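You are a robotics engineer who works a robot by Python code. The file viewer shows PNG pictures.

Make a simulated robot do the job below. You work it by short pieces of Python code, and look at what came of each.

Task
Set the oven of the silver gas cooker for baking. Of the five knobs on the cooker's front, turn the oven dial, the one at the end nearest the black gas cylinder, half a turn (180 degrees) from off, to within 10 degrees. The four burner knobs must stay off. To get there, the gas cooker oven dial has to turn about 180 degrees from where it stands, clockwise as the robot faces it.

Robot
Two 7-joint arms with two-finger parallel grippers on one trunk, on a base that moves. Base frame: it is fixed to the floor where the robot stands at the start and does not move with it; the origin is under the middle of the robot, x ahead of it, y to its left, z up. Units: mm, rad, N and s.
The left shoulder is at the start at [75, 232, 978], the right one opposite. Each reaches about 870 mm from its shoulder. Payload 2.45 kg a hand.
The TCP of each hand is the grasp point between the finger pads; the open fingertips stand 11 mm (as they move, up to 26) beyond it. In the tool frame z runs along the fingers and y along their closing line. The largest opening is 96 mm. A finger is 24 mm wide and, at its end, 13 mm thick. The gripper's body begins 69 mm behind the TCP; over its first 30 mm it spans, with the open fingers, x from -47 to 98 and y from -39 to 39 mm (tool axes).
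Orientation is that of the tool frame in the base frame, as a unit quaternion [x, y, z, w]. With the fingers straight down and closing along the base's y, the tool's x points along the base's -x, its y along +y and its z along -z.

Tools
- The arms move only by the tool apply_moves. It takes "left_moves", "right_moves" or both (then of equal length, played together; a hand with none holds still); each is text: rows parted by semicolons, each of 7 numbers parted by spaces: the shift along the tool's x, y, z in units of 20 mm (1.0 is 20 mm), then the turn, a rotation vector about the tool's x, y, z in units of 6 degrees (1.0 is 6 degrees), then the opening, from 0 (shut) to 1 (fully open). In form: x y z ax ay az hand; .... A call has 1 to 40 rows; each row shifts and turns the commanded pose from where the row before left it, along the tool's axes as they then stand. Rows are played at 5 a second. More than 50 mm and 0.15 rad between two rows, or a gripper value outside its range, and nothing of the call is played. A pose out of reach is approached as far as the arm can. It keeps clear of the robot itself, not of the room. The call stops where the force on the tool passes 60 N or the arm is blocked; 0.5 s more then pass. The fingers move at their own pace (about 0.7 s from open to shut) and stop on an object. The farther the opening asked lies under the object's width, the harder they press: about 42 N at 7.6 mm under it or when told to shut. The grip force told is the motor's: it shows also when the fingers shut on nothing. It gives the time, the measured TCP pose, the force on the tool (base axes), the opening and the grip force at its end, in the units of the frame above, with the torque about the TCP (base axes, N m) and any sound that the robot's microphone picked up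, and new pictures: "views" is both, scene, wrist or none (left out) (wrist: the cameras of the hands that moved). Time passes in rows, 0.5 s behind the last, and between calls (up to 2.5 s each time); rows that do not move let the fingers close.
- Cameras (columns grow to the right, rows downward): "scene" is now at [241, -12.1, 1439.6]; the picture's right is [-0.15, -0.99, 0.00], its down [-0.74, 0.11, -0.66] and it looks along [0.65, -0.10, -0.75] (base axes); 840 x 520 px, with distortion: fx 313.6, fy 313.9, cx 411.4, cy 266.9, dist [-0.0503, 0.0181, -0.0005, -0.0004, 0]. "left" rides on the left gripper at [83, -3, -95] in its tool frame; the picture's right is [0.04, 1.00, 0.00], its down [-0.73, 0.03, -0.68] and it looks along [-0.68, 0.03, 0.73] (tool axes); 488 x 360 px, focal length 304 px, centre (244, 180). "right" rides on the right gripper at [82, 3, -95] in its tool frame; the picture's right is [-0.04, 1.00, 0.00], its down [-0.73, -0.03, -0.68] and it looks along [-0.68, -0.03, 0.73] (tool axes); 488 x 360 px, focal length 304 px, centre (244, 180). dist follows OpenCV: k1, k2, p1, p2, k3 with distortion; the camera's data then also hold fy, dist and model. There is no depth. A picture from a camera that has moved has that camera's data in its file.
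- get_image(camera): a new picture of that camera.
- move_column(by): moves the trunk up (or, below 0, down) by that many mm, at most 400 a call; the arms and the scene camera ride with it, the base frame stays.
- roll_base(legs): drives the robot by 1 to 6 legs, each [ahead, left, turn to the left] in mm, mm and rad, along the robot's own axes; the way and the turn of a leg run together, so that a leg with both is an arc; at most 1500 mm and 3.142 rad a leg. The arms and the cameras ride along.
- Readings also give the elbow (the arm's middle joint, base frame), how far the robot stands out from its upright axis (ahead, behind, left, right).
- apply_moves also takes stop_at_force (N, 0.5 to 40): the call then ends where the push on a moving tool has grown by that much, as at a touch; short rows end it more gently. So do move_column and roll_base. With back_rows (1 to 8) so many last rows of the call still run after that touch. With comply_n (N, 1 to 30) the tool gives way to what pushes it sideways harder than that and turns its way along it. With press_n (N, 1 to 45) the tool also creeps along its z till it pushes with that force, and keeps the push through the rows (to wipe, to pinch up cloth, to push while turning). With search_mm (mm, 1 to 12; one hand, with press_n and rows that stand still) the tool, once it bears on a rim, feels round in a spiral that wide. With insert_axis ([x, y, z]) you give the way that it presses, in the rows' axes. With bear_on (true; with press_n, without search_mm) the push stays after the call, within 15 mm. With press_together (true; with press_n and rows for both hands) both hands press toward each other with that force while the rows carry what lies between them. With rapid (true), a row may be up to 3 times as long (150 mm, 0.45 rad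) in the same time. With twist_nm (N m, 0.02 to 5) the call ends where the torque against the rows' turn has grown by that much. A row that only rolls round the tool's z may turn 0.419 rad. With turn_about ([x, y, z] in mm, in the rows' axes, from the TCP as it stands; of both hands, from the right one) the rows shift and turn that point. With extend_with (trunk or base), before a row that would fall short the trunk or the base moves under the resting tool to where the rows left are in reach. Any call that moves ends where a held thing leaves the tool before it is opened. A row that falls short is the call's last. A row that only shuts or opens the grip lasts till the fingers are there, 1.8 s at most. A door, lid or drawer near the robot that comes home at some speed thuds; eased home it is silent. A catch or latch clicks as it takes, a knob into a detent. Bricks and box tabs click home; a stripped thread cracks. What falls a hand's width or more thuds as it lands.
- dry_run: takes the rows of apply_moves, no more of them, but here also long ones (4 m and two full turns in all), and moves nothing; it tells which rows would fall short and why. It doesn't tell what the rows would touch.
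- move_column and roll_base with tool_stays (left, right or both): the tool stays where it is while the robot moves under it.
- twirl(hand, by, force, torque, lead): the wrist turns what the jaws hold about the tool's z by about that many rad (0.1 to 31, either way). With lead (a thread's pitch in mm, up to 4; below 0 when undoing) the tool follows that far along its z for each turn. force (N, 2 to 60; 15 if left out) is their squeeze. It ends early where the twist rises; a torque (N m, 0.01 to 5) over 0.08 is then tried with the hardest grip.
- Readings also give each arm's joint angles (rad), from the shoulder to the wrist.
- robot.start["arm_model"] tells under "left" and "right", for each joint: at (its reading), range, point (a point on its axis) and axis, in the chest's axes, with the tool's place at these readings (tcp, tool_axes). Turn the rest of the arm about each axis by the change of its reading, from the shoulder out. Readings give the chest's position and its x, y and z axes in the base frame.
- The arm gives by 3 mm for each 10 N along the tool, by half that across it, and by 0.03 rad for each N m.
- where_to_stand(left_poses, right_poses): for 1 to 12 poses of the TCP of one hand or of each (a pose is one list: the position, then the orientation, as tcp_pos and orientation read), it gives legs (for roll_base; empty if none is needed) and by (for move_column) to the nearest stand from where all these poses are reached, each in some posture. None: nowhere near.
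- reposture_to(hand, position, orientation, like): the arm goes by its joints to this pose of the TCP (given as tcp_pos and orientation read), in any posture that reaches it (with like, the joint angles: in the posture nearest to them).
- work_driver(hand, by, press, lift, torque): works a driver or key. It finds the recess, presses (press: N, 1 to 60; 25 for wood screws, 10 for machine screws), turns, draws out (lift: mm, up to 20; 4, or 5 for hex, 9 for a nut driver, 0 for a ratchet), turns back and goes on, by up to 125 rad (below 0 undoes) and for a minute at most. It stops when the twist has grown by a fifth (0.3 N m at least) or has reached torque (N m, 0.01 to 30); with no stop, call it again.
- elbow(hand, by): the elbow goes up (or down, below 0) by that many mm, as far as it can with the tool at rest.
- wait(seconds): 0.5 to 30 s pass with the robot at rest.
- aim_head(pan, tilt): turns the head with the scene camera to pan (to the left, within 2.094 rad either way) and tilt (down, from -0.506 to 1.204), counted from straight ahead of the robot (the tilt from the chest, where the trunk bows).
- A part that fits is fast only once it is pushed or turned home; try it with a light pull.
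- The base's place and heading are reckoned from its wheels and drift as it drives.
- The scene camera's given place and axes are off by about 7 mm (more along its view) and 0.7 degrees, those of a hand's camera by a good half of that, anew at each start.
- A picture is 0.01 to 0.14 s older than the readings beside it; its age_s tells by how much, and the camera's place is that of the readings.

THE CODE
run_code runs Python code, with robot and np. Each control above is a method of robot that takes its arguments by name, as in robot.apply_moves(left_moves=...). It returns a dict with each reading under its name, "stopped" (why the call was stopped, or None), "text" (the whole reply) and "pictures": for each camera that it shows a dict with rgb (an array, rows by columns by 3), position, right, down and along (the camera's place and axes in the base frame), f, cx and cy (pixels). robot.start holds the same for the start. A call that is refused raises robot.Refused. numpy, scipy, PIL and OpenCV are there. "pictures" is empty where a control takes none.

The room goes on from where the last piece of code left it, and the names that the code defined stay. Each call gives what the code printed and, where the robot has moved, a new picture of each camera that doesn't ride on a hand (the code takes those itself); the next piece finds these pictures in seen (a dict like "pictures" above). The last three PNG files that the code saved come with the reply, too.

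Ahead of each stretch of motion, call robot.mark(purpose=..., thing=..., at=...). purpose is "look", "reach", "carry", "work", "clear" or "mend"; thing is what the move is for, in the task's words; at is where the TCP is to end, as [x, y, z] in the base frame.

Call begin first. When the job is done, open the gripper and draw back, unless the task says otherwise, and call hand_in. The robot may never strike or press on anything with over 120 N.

Request:
begin()

```text
The code runs in /workdir/runs/start0.
clock: 0.0
left_tcp_pos: [481.3, 178.5, 895.5]
left_orientation: [-0.001, 1.0, 0.0, -0.001]
left_wrist_force: [0.1, -0.1, -0.6]
left_ft_torque: [-0.04, 0.0, -0.02]
left_finger_gap: 96.0
left_grip_force: 0.0
left_joint angles: [1.751, 0.712, -1.063, 1.941, 1.669, -2.012, 1.234]
left_elbow: [356.7, 435.5, 966.6]
right_tcp_pos: [355.0, -145.8, 865.4]
right_orientation: [0.0, 1.0, 0.0, 0.0]
right_wrist_force: [-0.2, -1.3, 0.0]
right_ft_torque: [-0.03, -0.02, 0.01]
right_finger_gap: 96.1
right_grip_force: 0.2
right_joint angles: [1.621, 0.689, -0.969, 2.382, -1.349, 2.011, -1.452]
right_elbow: [355.4, -432.3, 932.8]
trunk travel left (down, up): [-150.0, 416.0]
robot x, y, heading: [-1.3, 0.2, -0.0]
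stands out: [529.0, 294.0, 513.0, 509.0]
chest position: [61.2, 0.5, 981.9]
chest axes: [[0.9623, 0.0, -0.2719], [0.0, 1.0, -0.0001], [0.2719, 0.0001, 0.9623]]
head pan, tilt: [-0.147, 0.843]
at 0 s; pictures: scene
```

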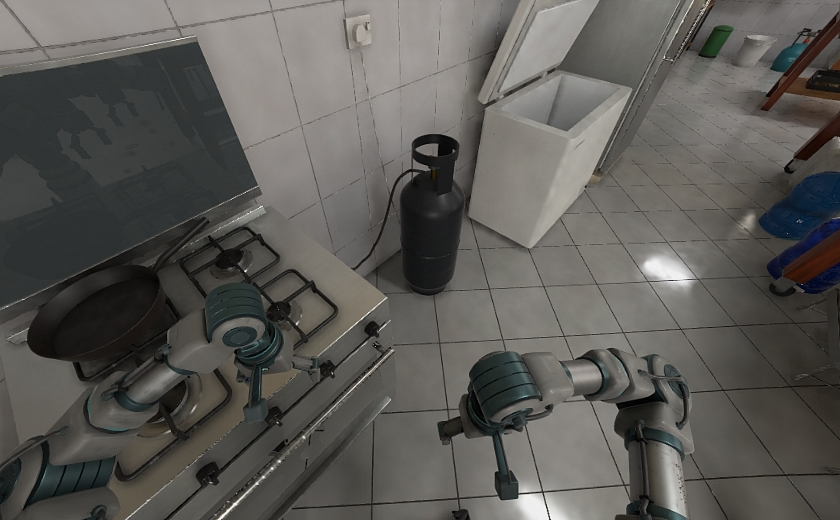

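```python
from PIL import Image
import cv2
s=robot.start
print(s.keys())
print(s['arm_model'])
p=s['pictures']['scene']
print({k:v for k,v in p.items() if k!='rgb'})
im=Image.fromarray(p['rgb'])
im.crop((180,270,440,520)).resize((1040,1000),Image.LANCZOS).save('a.png')
L=robot.get_image(camera='left'); R=robot.get_image(camera='right')
print(L['text'])
Image.fromarray(L['pictures']['left']['rgb']).resize((976,720),Image.LANCZOS).save('l.png')
Image.fromarray(R['pictures']['right']['rgb']).resize((976,720),Image.LANCZOS).save('r.png')
```

```text
dict_keys(['stopped', 'text', 'clock', 'left_tcp_pos', 'left_orientation', 'left_wrist_force', 'left_ft_torque', 'left_finger_gap', 'left_grip_force', 'left_joint angles', 'left_elbow', 'right_tcp_pos', 'right_orientation', 'right_wrist_force', 'right_ft_torque', 'right_finger_gap', 'right_grip_force', 'right_joint angles', 'right_elbow', 'trunk travel left (down, up)', 'robot x, y, heading', 'stands out', 'chest position', 'chest axes', 'head pan, tilt', 'pictures', 'arm_model'])
{'left': {'at': [1.75022, 0.71157, -1.06308, 1.94116, 1.66888, -2.01202, 1.23308], 'range': [[-1.15192, 2.96706], [-0.40143, 2.56563], [-2.56563, 2.56563], [0.03491, 2.51327], [-2.86234, 2.86234], [-2.00713, 2.00713], [-3.00197, 3.00197]], 'point': [[14.5, 161.3, 0.2], [14.5, 232.3, 0.2], [91.2, 299.5, 14.5], [284.3, 436.2, 65.7], [327.9, 361.0, 126.0], [364.6, 177.1, 232.2], [379.8, 177.2, 179.3]], 'axis': [[0.0, -1.0, -0.0001], [-0.1838, -0.0001, 0.983], [-0.7444, -0.653, -0.1393], [0.4727, -0.3681, -0.8007], [-0.1702, 0.8533, -0.4928], [-0.9068, -0.3314, -0.2607], [-0.2761, -0.0004, 0.9611]], 'slides': [False, False, False, False, False, False, False], 'tcp': [421.6, 177.2, 33.6], 'tool_axes': [[-0.9611, -0.0001, -0.2761], [-0.0002, 1.0, 0.0004], [0.2761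, 0.0004, -0.9611]]}, 'right': {'at': [1.62193, 0.6901, -0.96866, 2.38203, -1.34984, 2.00992, -1.45194], 'range': [[-1.15192, 2.96706], [-0.40143, 2.56563], [-2.56563, 2.56563], [0.03491, 2.51327], [-2.86234, 2.86234], [-2.00713, 2.00713], [-3.00197, 3.00197]], 'point': [[14.5, -161.5, 0.1], [14.5, -232.5, 0.1], [93.8, -298.1, 4.6], [293.7, -431.7, 33.1], [298.5, -339.8, 85.5], [251.1, -146.1, 167.0], [266.3, -146.1, 114.1]], 'axis': [[0.0, -1.0, -0.0001], [0.0564, 0.0001, -0.9984], [0.77, -0.6366, 0.0434], [-0.4064, -0.4369, 0.8025], [-0.2197, 0.8992, 0.3783], [-0.9544, -0.1177, -0.2744], [0.2765, -0.0009, -0.961]], 'slides': [False, False, False, False, False, False, False], 'tcp': [308.2, -146.3, -31.6], 'tool_axes': [[-0.961, 0.0008, -0.2765], [0.001, 1.0, -0.0006], [0.2765, -0.0009, -0.961]]}}
{'position': array([ 241. ,  -12.1, 1439.6]), 'right': array([-1.460e-01, -9.893e-01,  9.000e-04]), 'down': array([-0.7417,  0.1089, -0.6618]), 'along': array([ 0.6546, -0.0973, -0.7497]), 'f': 313.6, 'cx': 411.4, 'cy': 266.9, 'fy': 313.9, 'dist': array([-0.0503,  0.0181, -0.0005, -0.0004,  0.    ]), 'model': 'radial', 'age_s': 0.038}
taken
at 0 s; pictures: a.png, l.png, r.png
```

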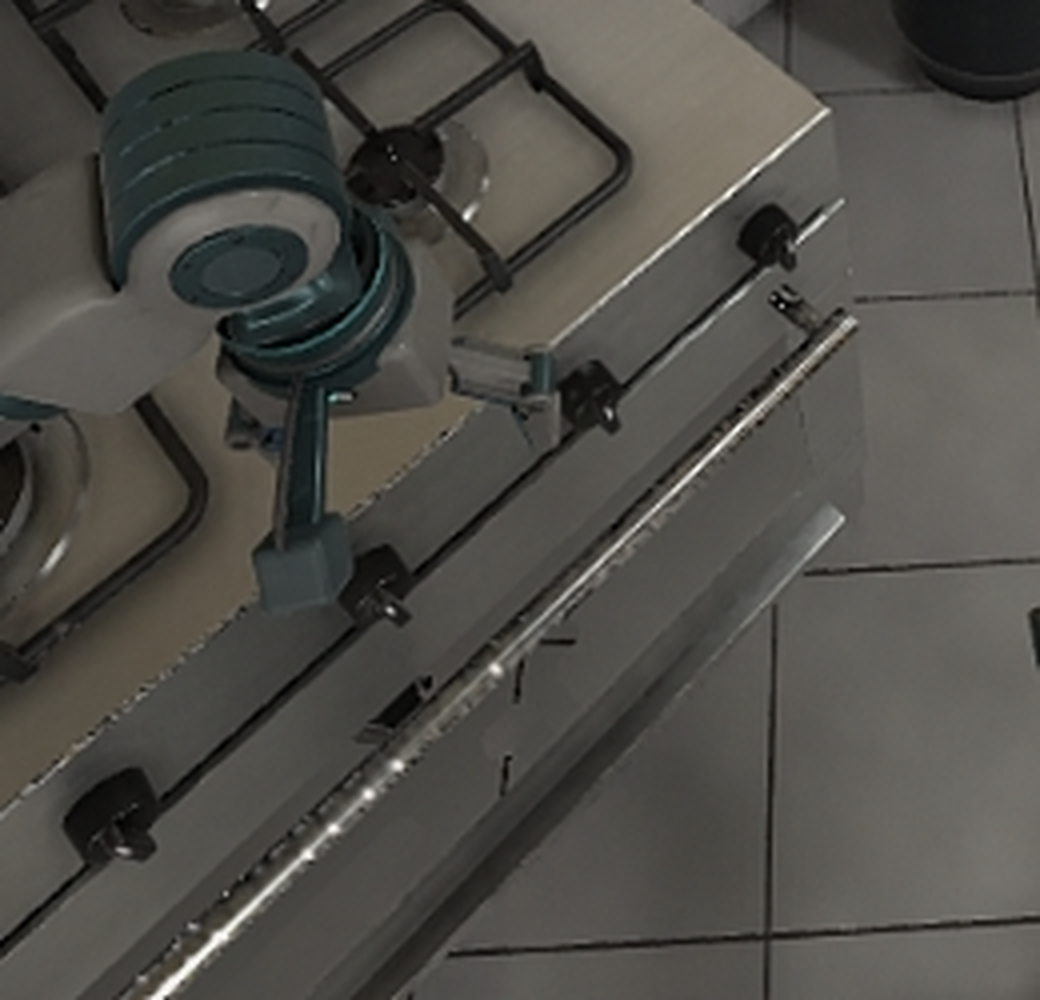

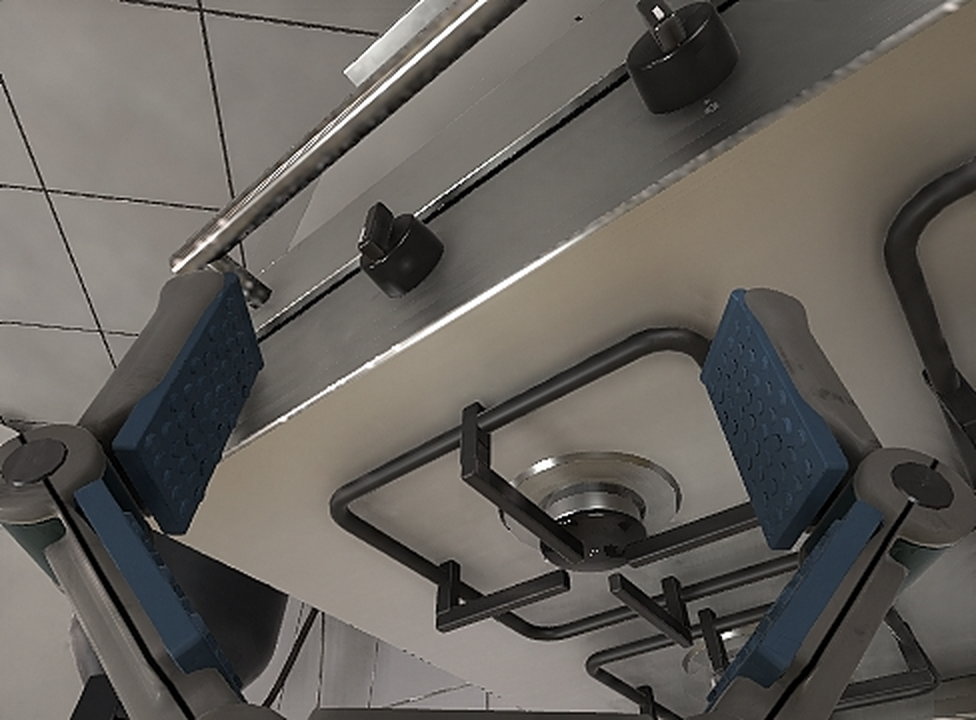

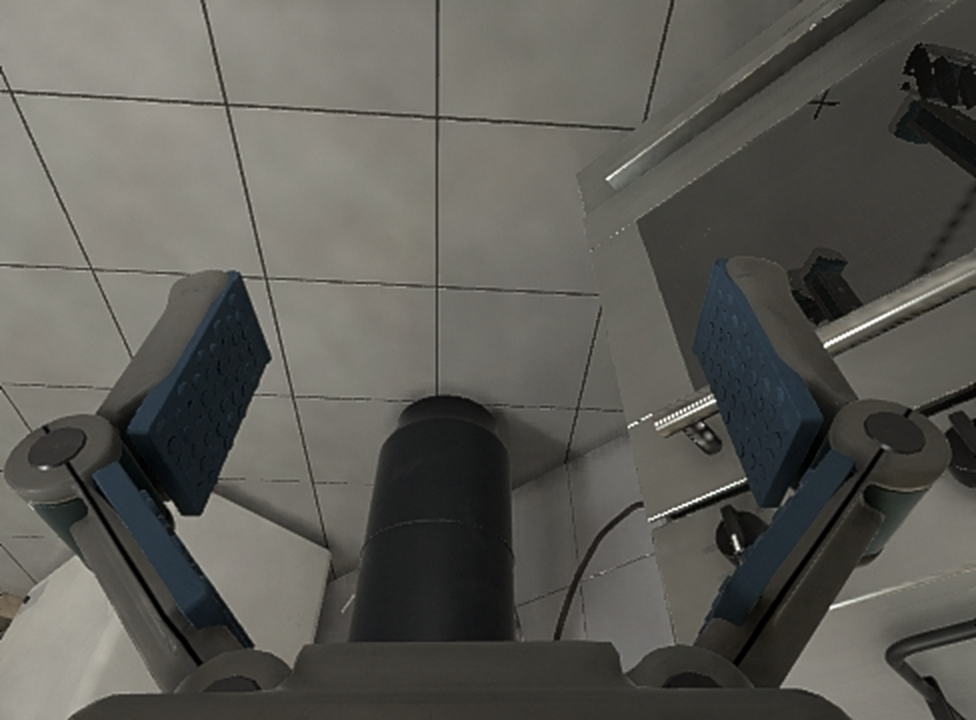

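```python
S0=s['pictures']['scene']; L0=L['pictures']['left']; R0=R['pictures']['right']
for c in (L0,R0): print({k:v for k,v in c.items() if k!='rgb'})
from PIL import ImageDraw
def crop(c,box,sc,name,gain=1.0,gamma=1.0,grid=10):
    a=(np.clip((c['rgb']/255.)**gamma*gain,0,1)*255).astype(np.uint8)
    im=Image.fromarray(a).crop(box).resize(((box[2]-box[0])*sc,(box[3]-box[1])*sc),Image.BICUBIC)
    d=ImageDraw.Draw(im)
    for x in range((box[0]//grid+1)*grid,box[2],grid):
        X=(x-box[0]+.5)*sc; d.line([(X,0),(X,8)],fill=(255,255,0)); d.text((X+2,8),str(x),fill=(255,255,0))
    for y in range((box[1]//grid+1)*grid,box[3],grid):
        Y=(y-box[1]+.5)*sc; d.line([(0,Y),(8,Y)],fill=(255,255,0)); d.text((10,Y-5),str(y),fill=(255,255,0))
    im.save(name); return im
def ray(c,u,v):
    K=np.array([[c['f'],0,c['cx']],[0,c.get('fy',c['f']),c['cy']],[0,0,1.]])
    if 'dist' in c and c['dist'] is not None:
        x,y=cv2.undistortPoints(np.array([[[u,v]]],float),K,np.array(c['dist'],float))[0,0]
    else: x,y=(u-c['cx'])/c['f'],(v-c['cy'])/c['f']
    d=x*np.array(c['right'])+y*np.array(c['down'])+np.array(c['along'])
    return np.array(c['position'],float),d/np.linalg.norm(d)
def proj(c,P):
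    q=np.array(P,float)-c['position']; q=np.array([q@c['right'],q@c['down'],q@c['along']])
    K=np.array([[c['f'],0,c['cx']],[0,c.get('fy',c['f']),c['cy']],[0,0,1.]])
    return cv2.projectPoints(q[None,None],np.zeros(3),np.zeros(3),K,np.array(c.get('dist',np.zeros(5)),float))[0][0,0]
def tri(*rs):
    A=np.zeros((3,3));b=np.zeros(3)
    for o,d in rs:
        M=np.eye(3)-np.outer(d,d);A+=M;b+=M@o
    P=np.linalg.solve(A,b)
    return P,[round(float(np.linalg.norm(np.cross(P-o,d))),1) for o,d in rs]
def onz(c,u,v,z):
    o,d=ray(c,u,v); return o+d*(z-o[2])/d[2]
crop(S0,(310,285,410,385),10,'a.png',1.2,0.7)
crop(R0,(310,190,488,330),6,'r.png',1.2,0.7)
crop(L0,(70,70,250,240),6,'l.png',1.2,0.7)
```

```text
{'position': array([397.9, 174.1, 991.3]), 'right': array([-4.100e-02,  9.992e-01,  8.000e-04]), 'down': array([0.7345, 0.0296, 0.6779]), 'along': array([ 0.6773,  0.0284, -0.7351]), 'f': 304.4, 'cx': 244.0, 'cy': 180.0, 'age_s': 0.038}
{'position': array([ 269.7, -141.8,  961.1]), 'right': array([ 4.160e-02,  9.992e-01, -1.000e-04]), 'down': array([ 0.7338, -0.0304,  0.6787]), 'along': array([ 0.6781, -0.0282, -0.7344]), 'f': 304.4, 'cx': 244.0, 'cy': 180.0, 'age_s': 0.023}
at 0 s; pictures: a.png, r.png, l.png
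```

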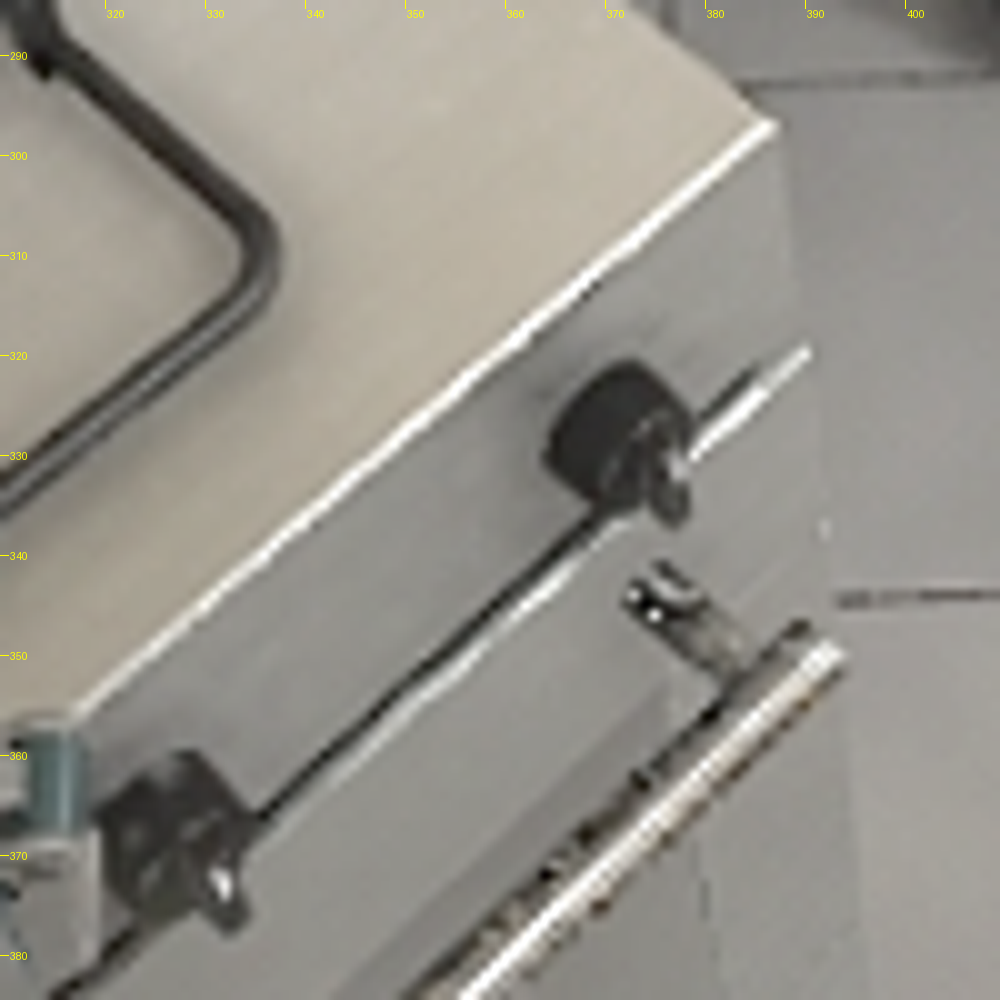

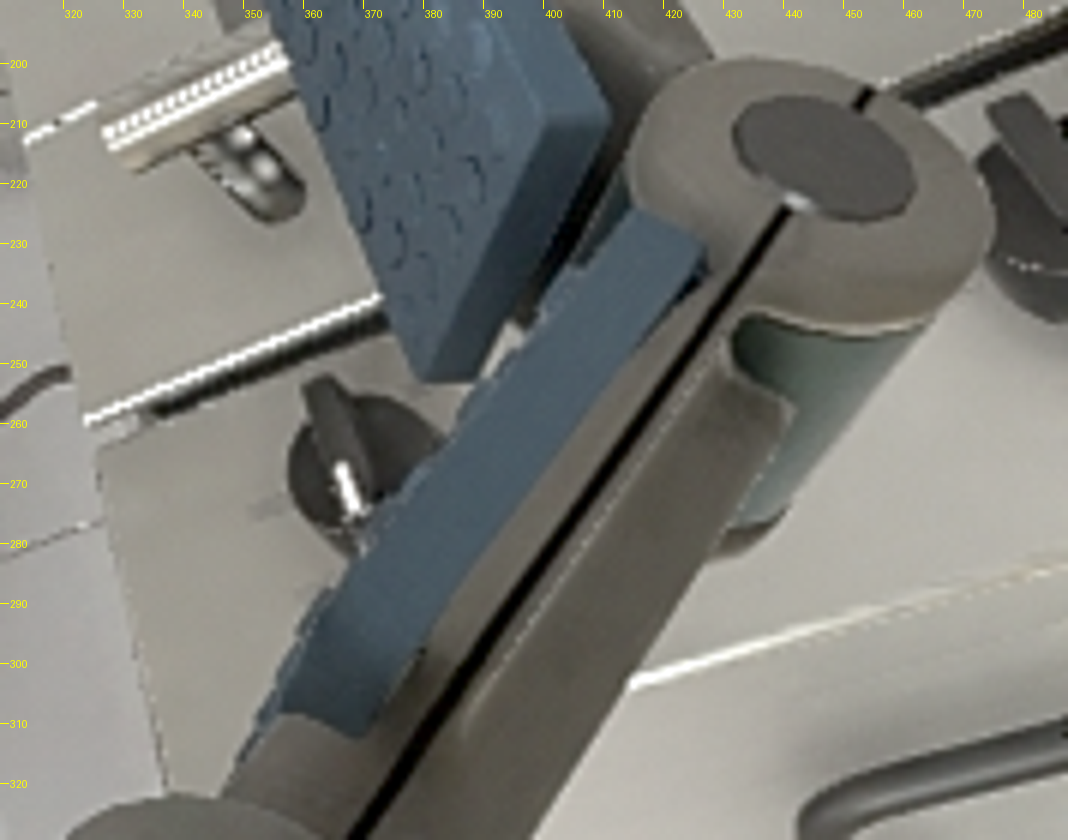

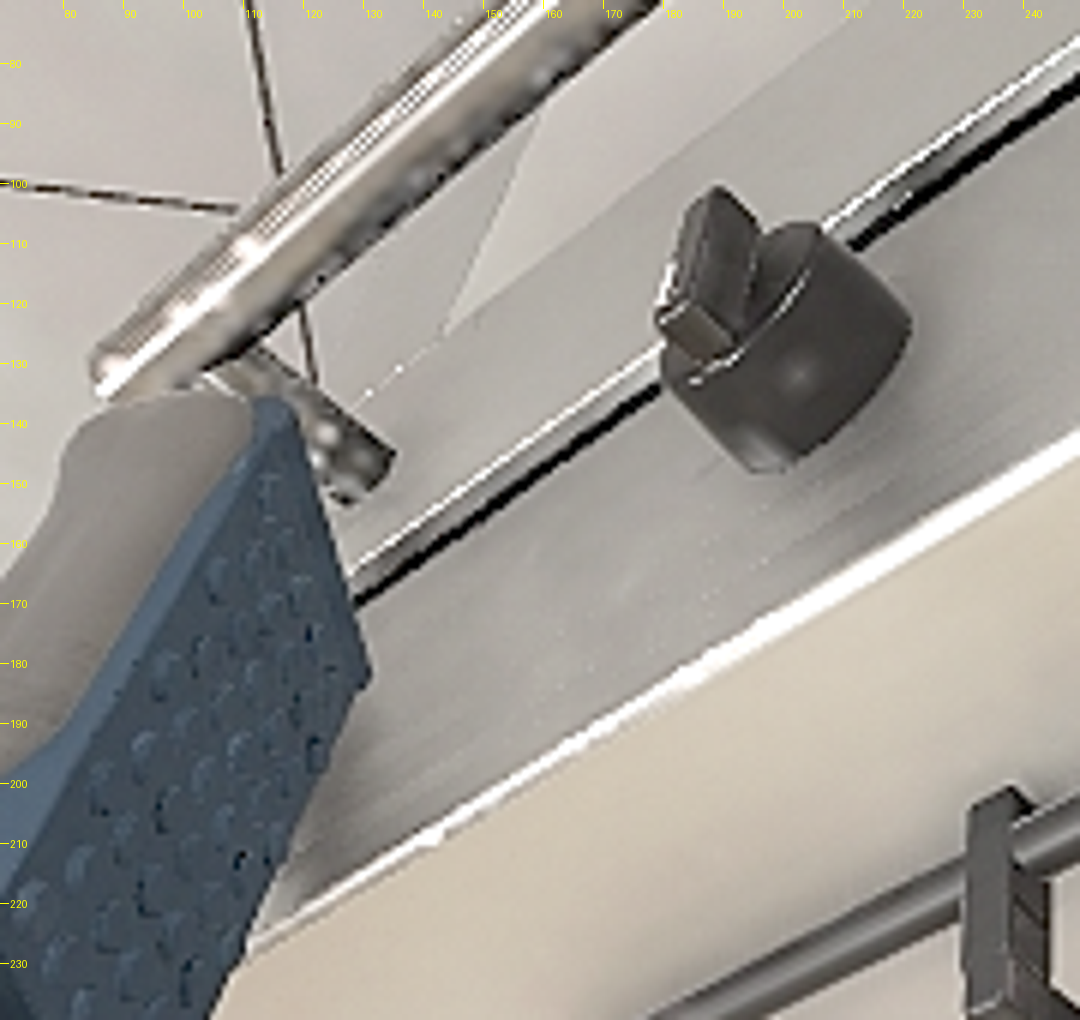

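```python
np.set_printoptions(precision=3,suppress=True)
print('handle end',tri(ray(S0,392.5,349.5),ray(R0,328,211),ray(L0,86,132)))
print('dial top',tri(ray(S0,375.8,329),ray(R0,369,276)))
print('dial bot',tri(ray(S0,377.5,336.3),ray(R0,362,253)))
print('k2 top',tri(ray(S0,331.5,372),ray(L0,180.5,121.5)))
print('k2 bot',tri(ray(S0,333.3,376.8),ray(L0,187,102),ray(R0,476,206.5)))
print('door corner',tri(ray(S0,390,319.5),ray(R0,323.5,259.5)))
crop(S0,(180,380,340,520),7,'a.png',1.2,0.7)
crop(L0,(290,0,488,120),5,'l.png',1.2,0.7)
```

```text
handle end (array([637.214, -24.152, 646.354]), [6.3, 4.0, 4.2])
dial top (array([656.499,  15.572, 742.933]), [1.8, 1.8])
dial bot (array([654.693,  14.914, 707.591]), [1.0, 1.0])
k2 top (array([550.185, 123.53 , 753.078]), [2.1, 2.1])
k2 bot (array([552.763, 125.235, 714.956]), [4.5, 3.9, 0.7])
door corner (array([722.82 , -24.085, 673.375]), [2.1, 2.1])
at 0 s; pictures: a.png, l.png
```

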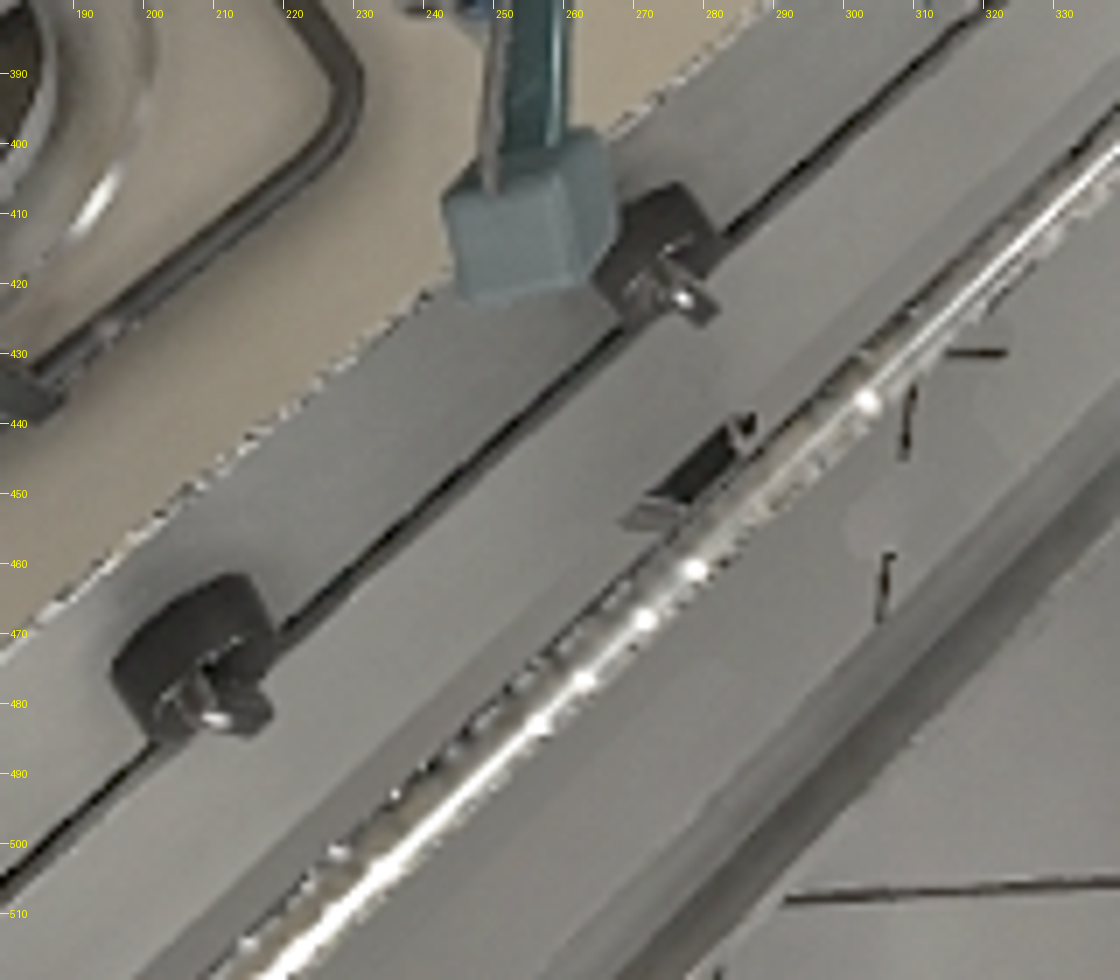

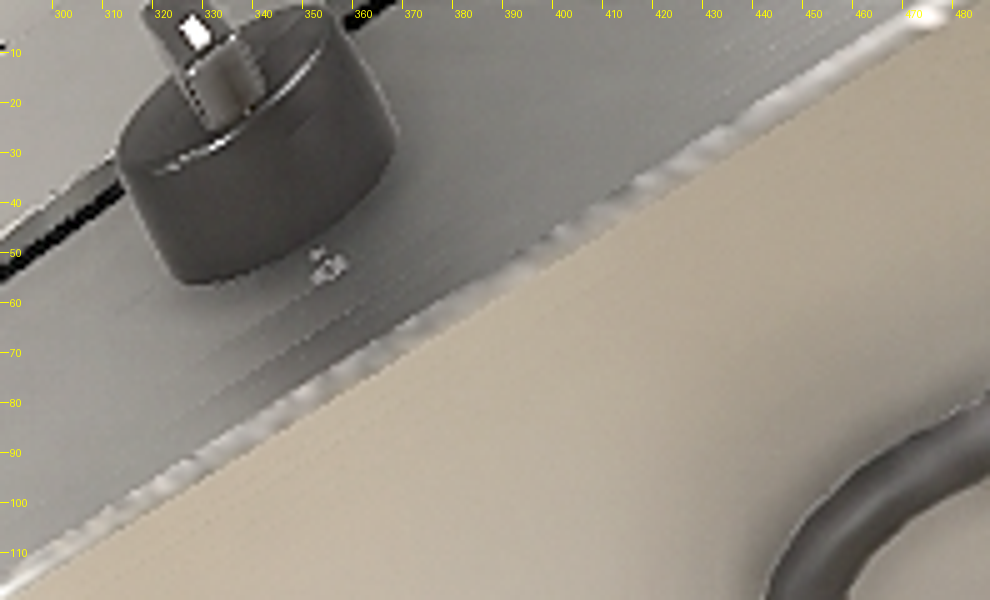

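```python
def ldir(c,a,b):
    n=np.cross(ray(c,*a)[1],ray(c,*b)[1]); d=np.cross(n,[0,0,1]); d/=np.linalg.norm(d)
    if d[0]<0:d=-d
    return np.degrees(np.arctan2(d[1],d[0])), n/np.linalg.norm(n), c['position']
e=[ldir(S0,(386,297),(180,472)), ldir(L0,(112,226.5),(475,2)), ldir(R0,(415,303.5),(487,283))]
g=[ldir(S0,(385,322),(180,507)), ldir(L0,(129,170),(367,0)), ldir(R0,(336,258),(487,195.5))]
for x in e+g: print(x[0])
for ls in (e,g):
    N=np.array([x[1] for x in ls]); b=np.array([x[1]@x[2] for x in ls])
    d=np.linalg.svd(N)[2][-1]; 
    P=np.linalg.lstsq(np.vstack([N,d]),np.r_[b,d@np.array([655,15,725])],rcond=None)[0]
    print(d,P,N@P-b)
print('k3',tri(ray(S0,277,422),ray(L0,330,9.5)))
for uv in [(375.8,329),(331.5,372),(277,422),(210,482)]: print(onz(S0,*uv,747))
print('floor corner', onz(R0,289,87,0), onz(R0,289,87,50))
print('cyl', onz(S0,427,290,0))
```

```text
-50.415539966559386
-50.42589448448801
-53.28317133952713
-50.30367989513553
-50.44602325156087
-51.34296486403927
[-0.649  0.761  0.027] [676.625  31.365 783.653] [-2.747  2.807 -0.076]
[ 0.643 -0.766 -0.015] [673.492  31.341 683.045] [-2.656  2.354  0.362]
k3 (array([449.006, 228.084, 777.974]), [3.4, 3.4])
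[652.95  16.9  747.  ]
[555.144 125.681 747.   ]
[461.286 236.906 747.   ]
[369.551 348.966 747.   ]
floor corner [739.202 -10.355   0.   ] [714.777 -17.193  50.   ]
cyl [1309.758 -261.875    0.   ]
at 0 s; pictures: none, as the robot has not moved
```

```python
from scipy.spatial.transform import Rotation as Rot, Slerp
a=np.radians(39.6); n=np.array([np.cos(a),np.sin(a),0]); lf=np.array([-n[1],n[0],0]); up=np.array([0,0,1.])
def nlz(P): return np.array([P@n,P@lf,P[2]])
h=[ldir(S0,(392,350),(216,517)), ldir(L0,(86,132),(245,2)), ldir(R0,(328,211),(487,136))]
print([x[0] for x in h])
N=np.array([x[1] for x in h]); b=np.array([x[1]@x[2] for x in h])
P=np.linalg.lstsq(np.vstack([N,lf]),np.r_[b,lf@np.array([655,15,725])],rcond=None)[0]
print('handle',nlz(P),N@P-b,'dial',nlz(np.array([655.6,15.2,725.3])))
def pose(r,h='right'): return np.array(r[h+'_tcp_pos'],float),Rot.from_quat(r[h+'_orientation'])
def rows(p,Rm,wps):
    out=[]
    for q,Q,gp in wps:
        d=Rm.inv().apply(q-p)/20; w=np.degrees((Rm.inv()*Q).as_rotvec())/6
        out.append(' '.join('%.4f'%v for v in [*d,*w,gp])); p,Rm=q,Q
    return '; '.join(out)
R1=Rot.from_matrix(np.column_stack([-up,lf,n]))
D=np.array([655.6,15.2,725.3])
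p0,Q0=pose(s)
P1=D-n*75
def ss(t): return t*t*(3-2*t)
def path(p0,Q0,P1,R1,g0,g1,N,lead):
    sl=Slerp([0,1],Rot.concatenate([Q0,R1])); w=[]
    C=P1-n*lead
    for i in range(1,N+1):
        t=ss(i/N); q=(1-t)**2*p0+2*t*(1-t)*C+t*t*P1
        w.append((q,sl(t),g0+(g1-g0)*t))
    return w
W=path(p0,Q0,P1,R1,1,0.36,19,70)
Pg=D-n*15
W2=W+[(D-n*45,R1,.36),(Pg,R1,.36)]+[(Pg,R1*Rot.from_rotvec([0,0,np.radians(k*15)]),.36) for k in range(1,14)]
r=robot.dry_run(right_moves=rows(p0,Q0,W2)); print(r['text'])
r=robot.dry_run(right_moves=rows(p0,Q0,W)); print(r)
```

```text
[np.float64(-51.07708412355718), np.float64(-51.764975138285045), np.float64(-53.109022873465925)]
handle [ 477.843 -405.864  642.274] [-5.743  4.266  1.756] dial [ 514.837 -406.183  725.3  ]
every row is in reach
{'stopped': None, 'text': 'every row is in reach', 'every row is in reach': '', 'pictures': {}}
at 0 s; pictures: scene
```

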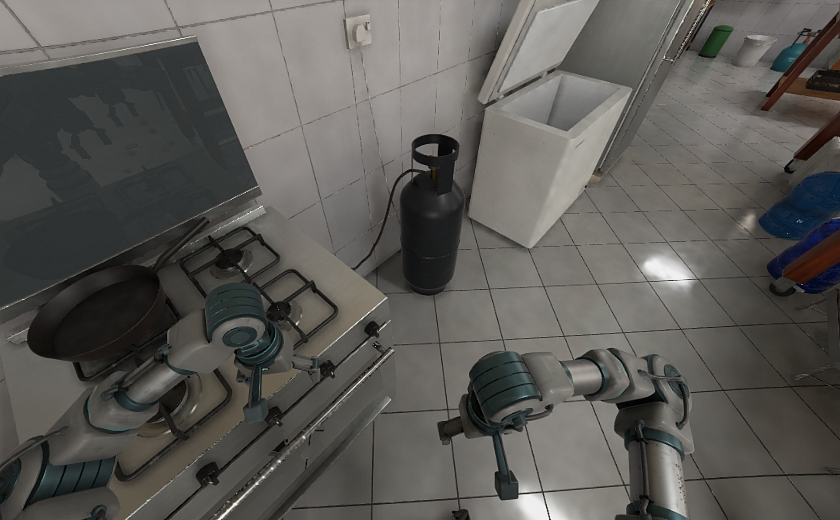

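```python
robot.mark(purpose='reach',thing='oven dial',at=[float(v) for v in Pg])
r=robot.apply_moves(right_moves=rows(p0,Q0,W),views='both'); print(r['text'])
S1=r['pictures']['scene']; Rc1=r['pictures']['right']; r1=r
print({k:v for k,v in Rc1.items() if k!='rgb'}); print({k:v for k,v in S1.items() if k!='rgb'})
print(P1,R1.as_quat(),proj(Rc1,D))
crop(Rc1,(0,0,488,360),2,'r.png',1.1,0.8,50)
u,v=proj(Rc1,D).astype(int)
crop(Rc1,(u-60,v-60,u+60,v+60),8,'a.png',1.2,0.7)
L1=robot.get_image(camera='left')['pictures']['left']
crop(L1,(0,0,488,360),2,'l.png',1.1,0.8,50)
```

```text
clock: 5.2
left_tcp_pos: [481.2, 178.7, 895.1]
left_orientation: [-0.001, 1.0, 0.0, -0.001]
left_wrist_force: [0.3, 0.0, -1.2]
left_ft_torque: [0.02, 0.02, 0.0]
left_finger_gap: 96.0
left_grip_force: 0.1
left_joint angles: [1.751, 0.712, -1.063, 1.941, 1.669, -2.012, 1.232]
left_elbow: [356.7, 435.5, 966.6]
right_tcp_pos: [594.3, -33.5, 727.0]
right_orientation: [-0.241, 0.667, 0.24, 0.663]
right_wrist_force: [-0.7, 0.0, -0.8]
right_ft_torque: [-0.02, 0.01, 0.0]
right_finger_gap: 35.0
right_grip_force: 0.2
right_joint angles: [0.576, 0.468, -0.677, 1.881, -2.861, 0.239, -2.866]
right_elbow: [190.7, -371.4, 685.2]
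right joints allow a turn about the tool's z of: [3.491, 0.0]
trunk travel left (down, up): [-150.0, 416.0]
robot x, y, heading: [-1.3, 0.2, -0.0]
stands out: [634.0, 294.0, 513.0, 447.0]
chest position: [61.1, 0.8, 981.8]
chest axes: [[0.9623, -0.0001, -0.2719], [0.0, 1.0, -0.0004], [0.2719, 0.0004, 0.9623]]
head pan, tilt: [-0.147, 0.843]
{'position': array([518.3, -90.9, 645.3]), 'right': array([-0.636,  0.77 ,  0.04 ]), 'down': array([-0.5  , -0.452,  0.739]), 'along': array([0.587, 0.45 , 0.673]), 'f': 304.4, 'cx': 244.0, 'cy': 180.0, 'age_s': 0.042}
{'position': array([ 240.8,  -11.6, 1439.5]), 'right': array([-0.146, -0.989,  0.001]), 'down': array([-0.742,  0.109, -0.662]), 'along': array([ 0.655, -0.098, -0.75 ]), 'f': 313.6, 'cx': 411.4, 'cy': 266.9, 'fy': 313.9, 'dist': array([-0.05 ,  0.018, -0.001, -0.   ,  0.   ]), 'model': 'radial', 'age_s': 0.024}
[597.812 -32.607 725.3  ] [-0.24   0.665  0.24   0.665] [239.945  83.925]
at 5 s; pictures: scene, r.png, a.png, l.png
```

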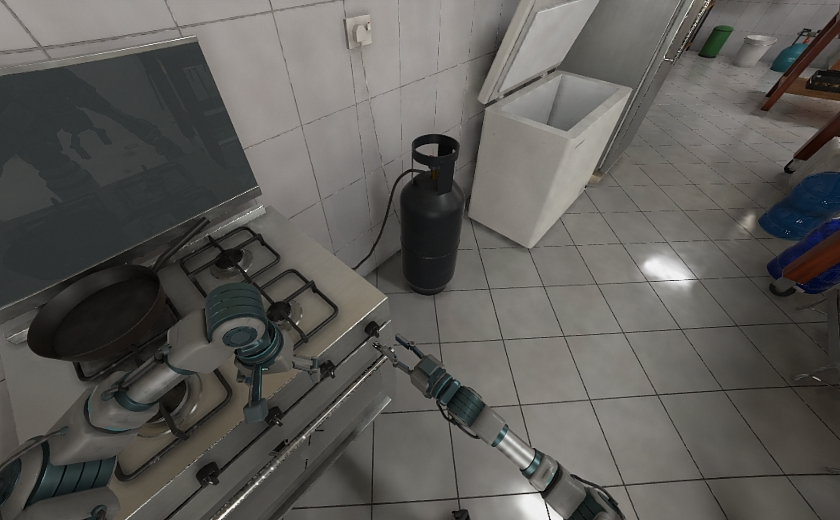

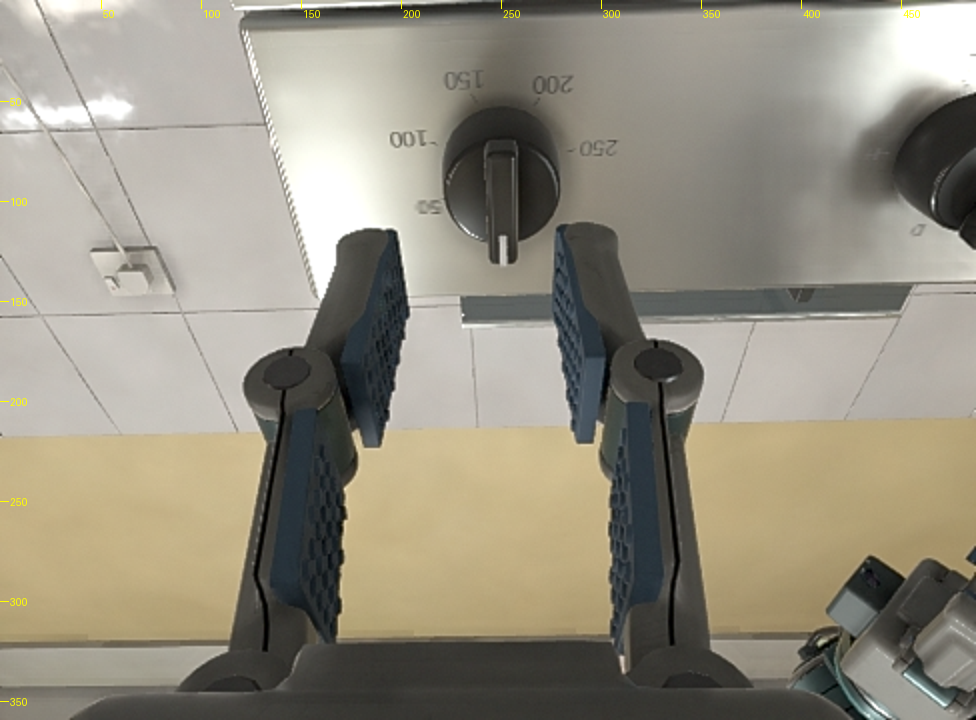

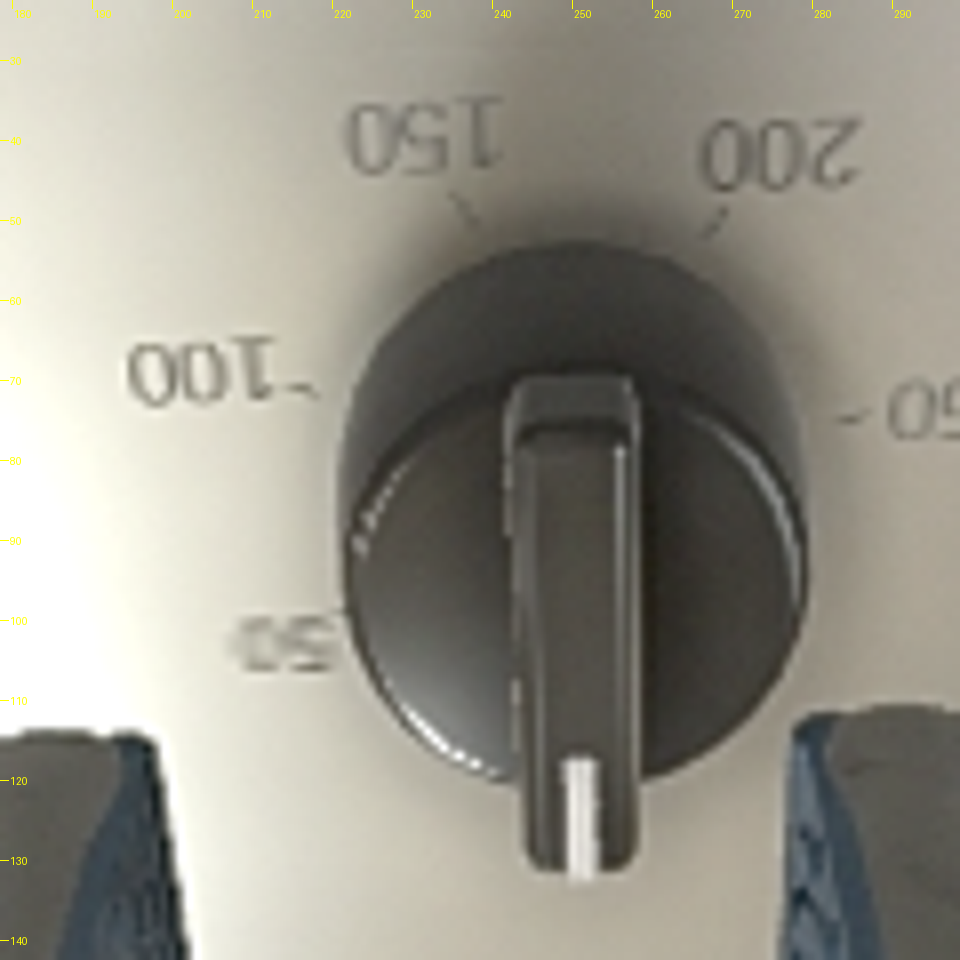

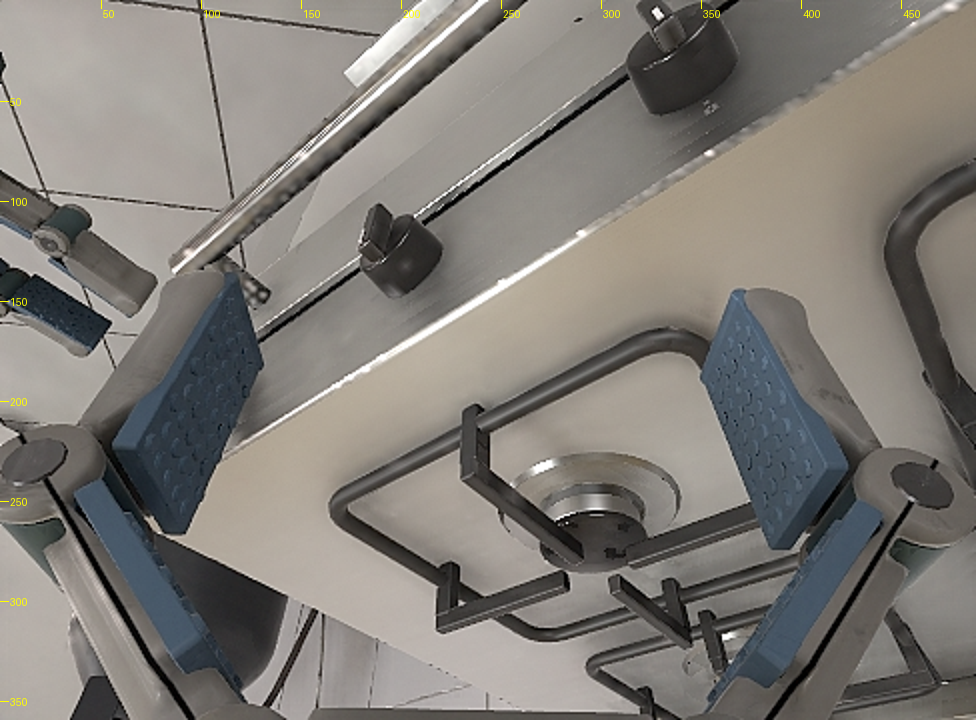

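```python
pt,Qt=pose(r1)
for nm,rs in dict(top=[ray(Rc1,251.2,131.5),ray(S0,375.8,329),ray(R0,369,276)],bot=[ray(Rc1,250.2,76.5),ray(S0,377.5,336.3),ray(R0,362,253)]).items():
    for idx in [(0,1,2),(0,1),(0,2)]:
        P,e_=tri(*[rs[i] for i in idx]); print(nm,idx,nlz(P),Qt.inv().apply(P-pt),e_)
print('cam in tool',Qt.inv().apply(Rc1['position']-pt),[Qt.inv().apply(Rc1[k]) for k in('right','down','along')])
print('edges',ldir(Rc1,(160,148),(452,142))[0], ldir(Rc1,(122,7),(330,1.5))[0], ldir(Rc1,(0,217.5),(487,209))[0])
crop(Rc1,(140,95,340,235),6,'a.png',1.2,0.7)
crop(S1,(350,305,430,385),12,'b.png',1.2,0.7)
crop(L1,(0,80,120,200),8,'l.png',1.2,0.7)
```

```text
top (0, 1, 2) [ 507.316 -402.013  752.05 ] [-25.458   2.431  70.614] [2.5, 3.9, 4.7]
top (0, 1) [ 509.63  -400.205  755.758] [-29.179   4.235  72.912] [0.1, 0.1]
top (0, 2) [ 501.231 -401.911  750.887] [-24.26    2.55   64.536] [1.7, 1.7]
bot (0, 1, 2) [ 506.86  -401.812  716.048] [10.546  2.612 70.368] [2.3, 3.0, 3.8]
bot (0, 1) [ 508.938 -400.509  718.575] [ 8.007  3.91  72.435] [0.6, 0.6]
bot (0, 2) [ 501.284 -401.365  715.544] [11.082  3.075 64.796] [1.5, 1.5]
cam in tool [ 82.253   4.443 -94.659] [array([-0.04 ,  0.999,  0.003]), array([-0.735, -0.027, -0.678]), array([-0.677, -0.029,  0.735])]
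edges -49.26885291450798 -46.045902524579404 -49.73819896071262
at 5 s; pictures: a.png, b.png, l.png
```

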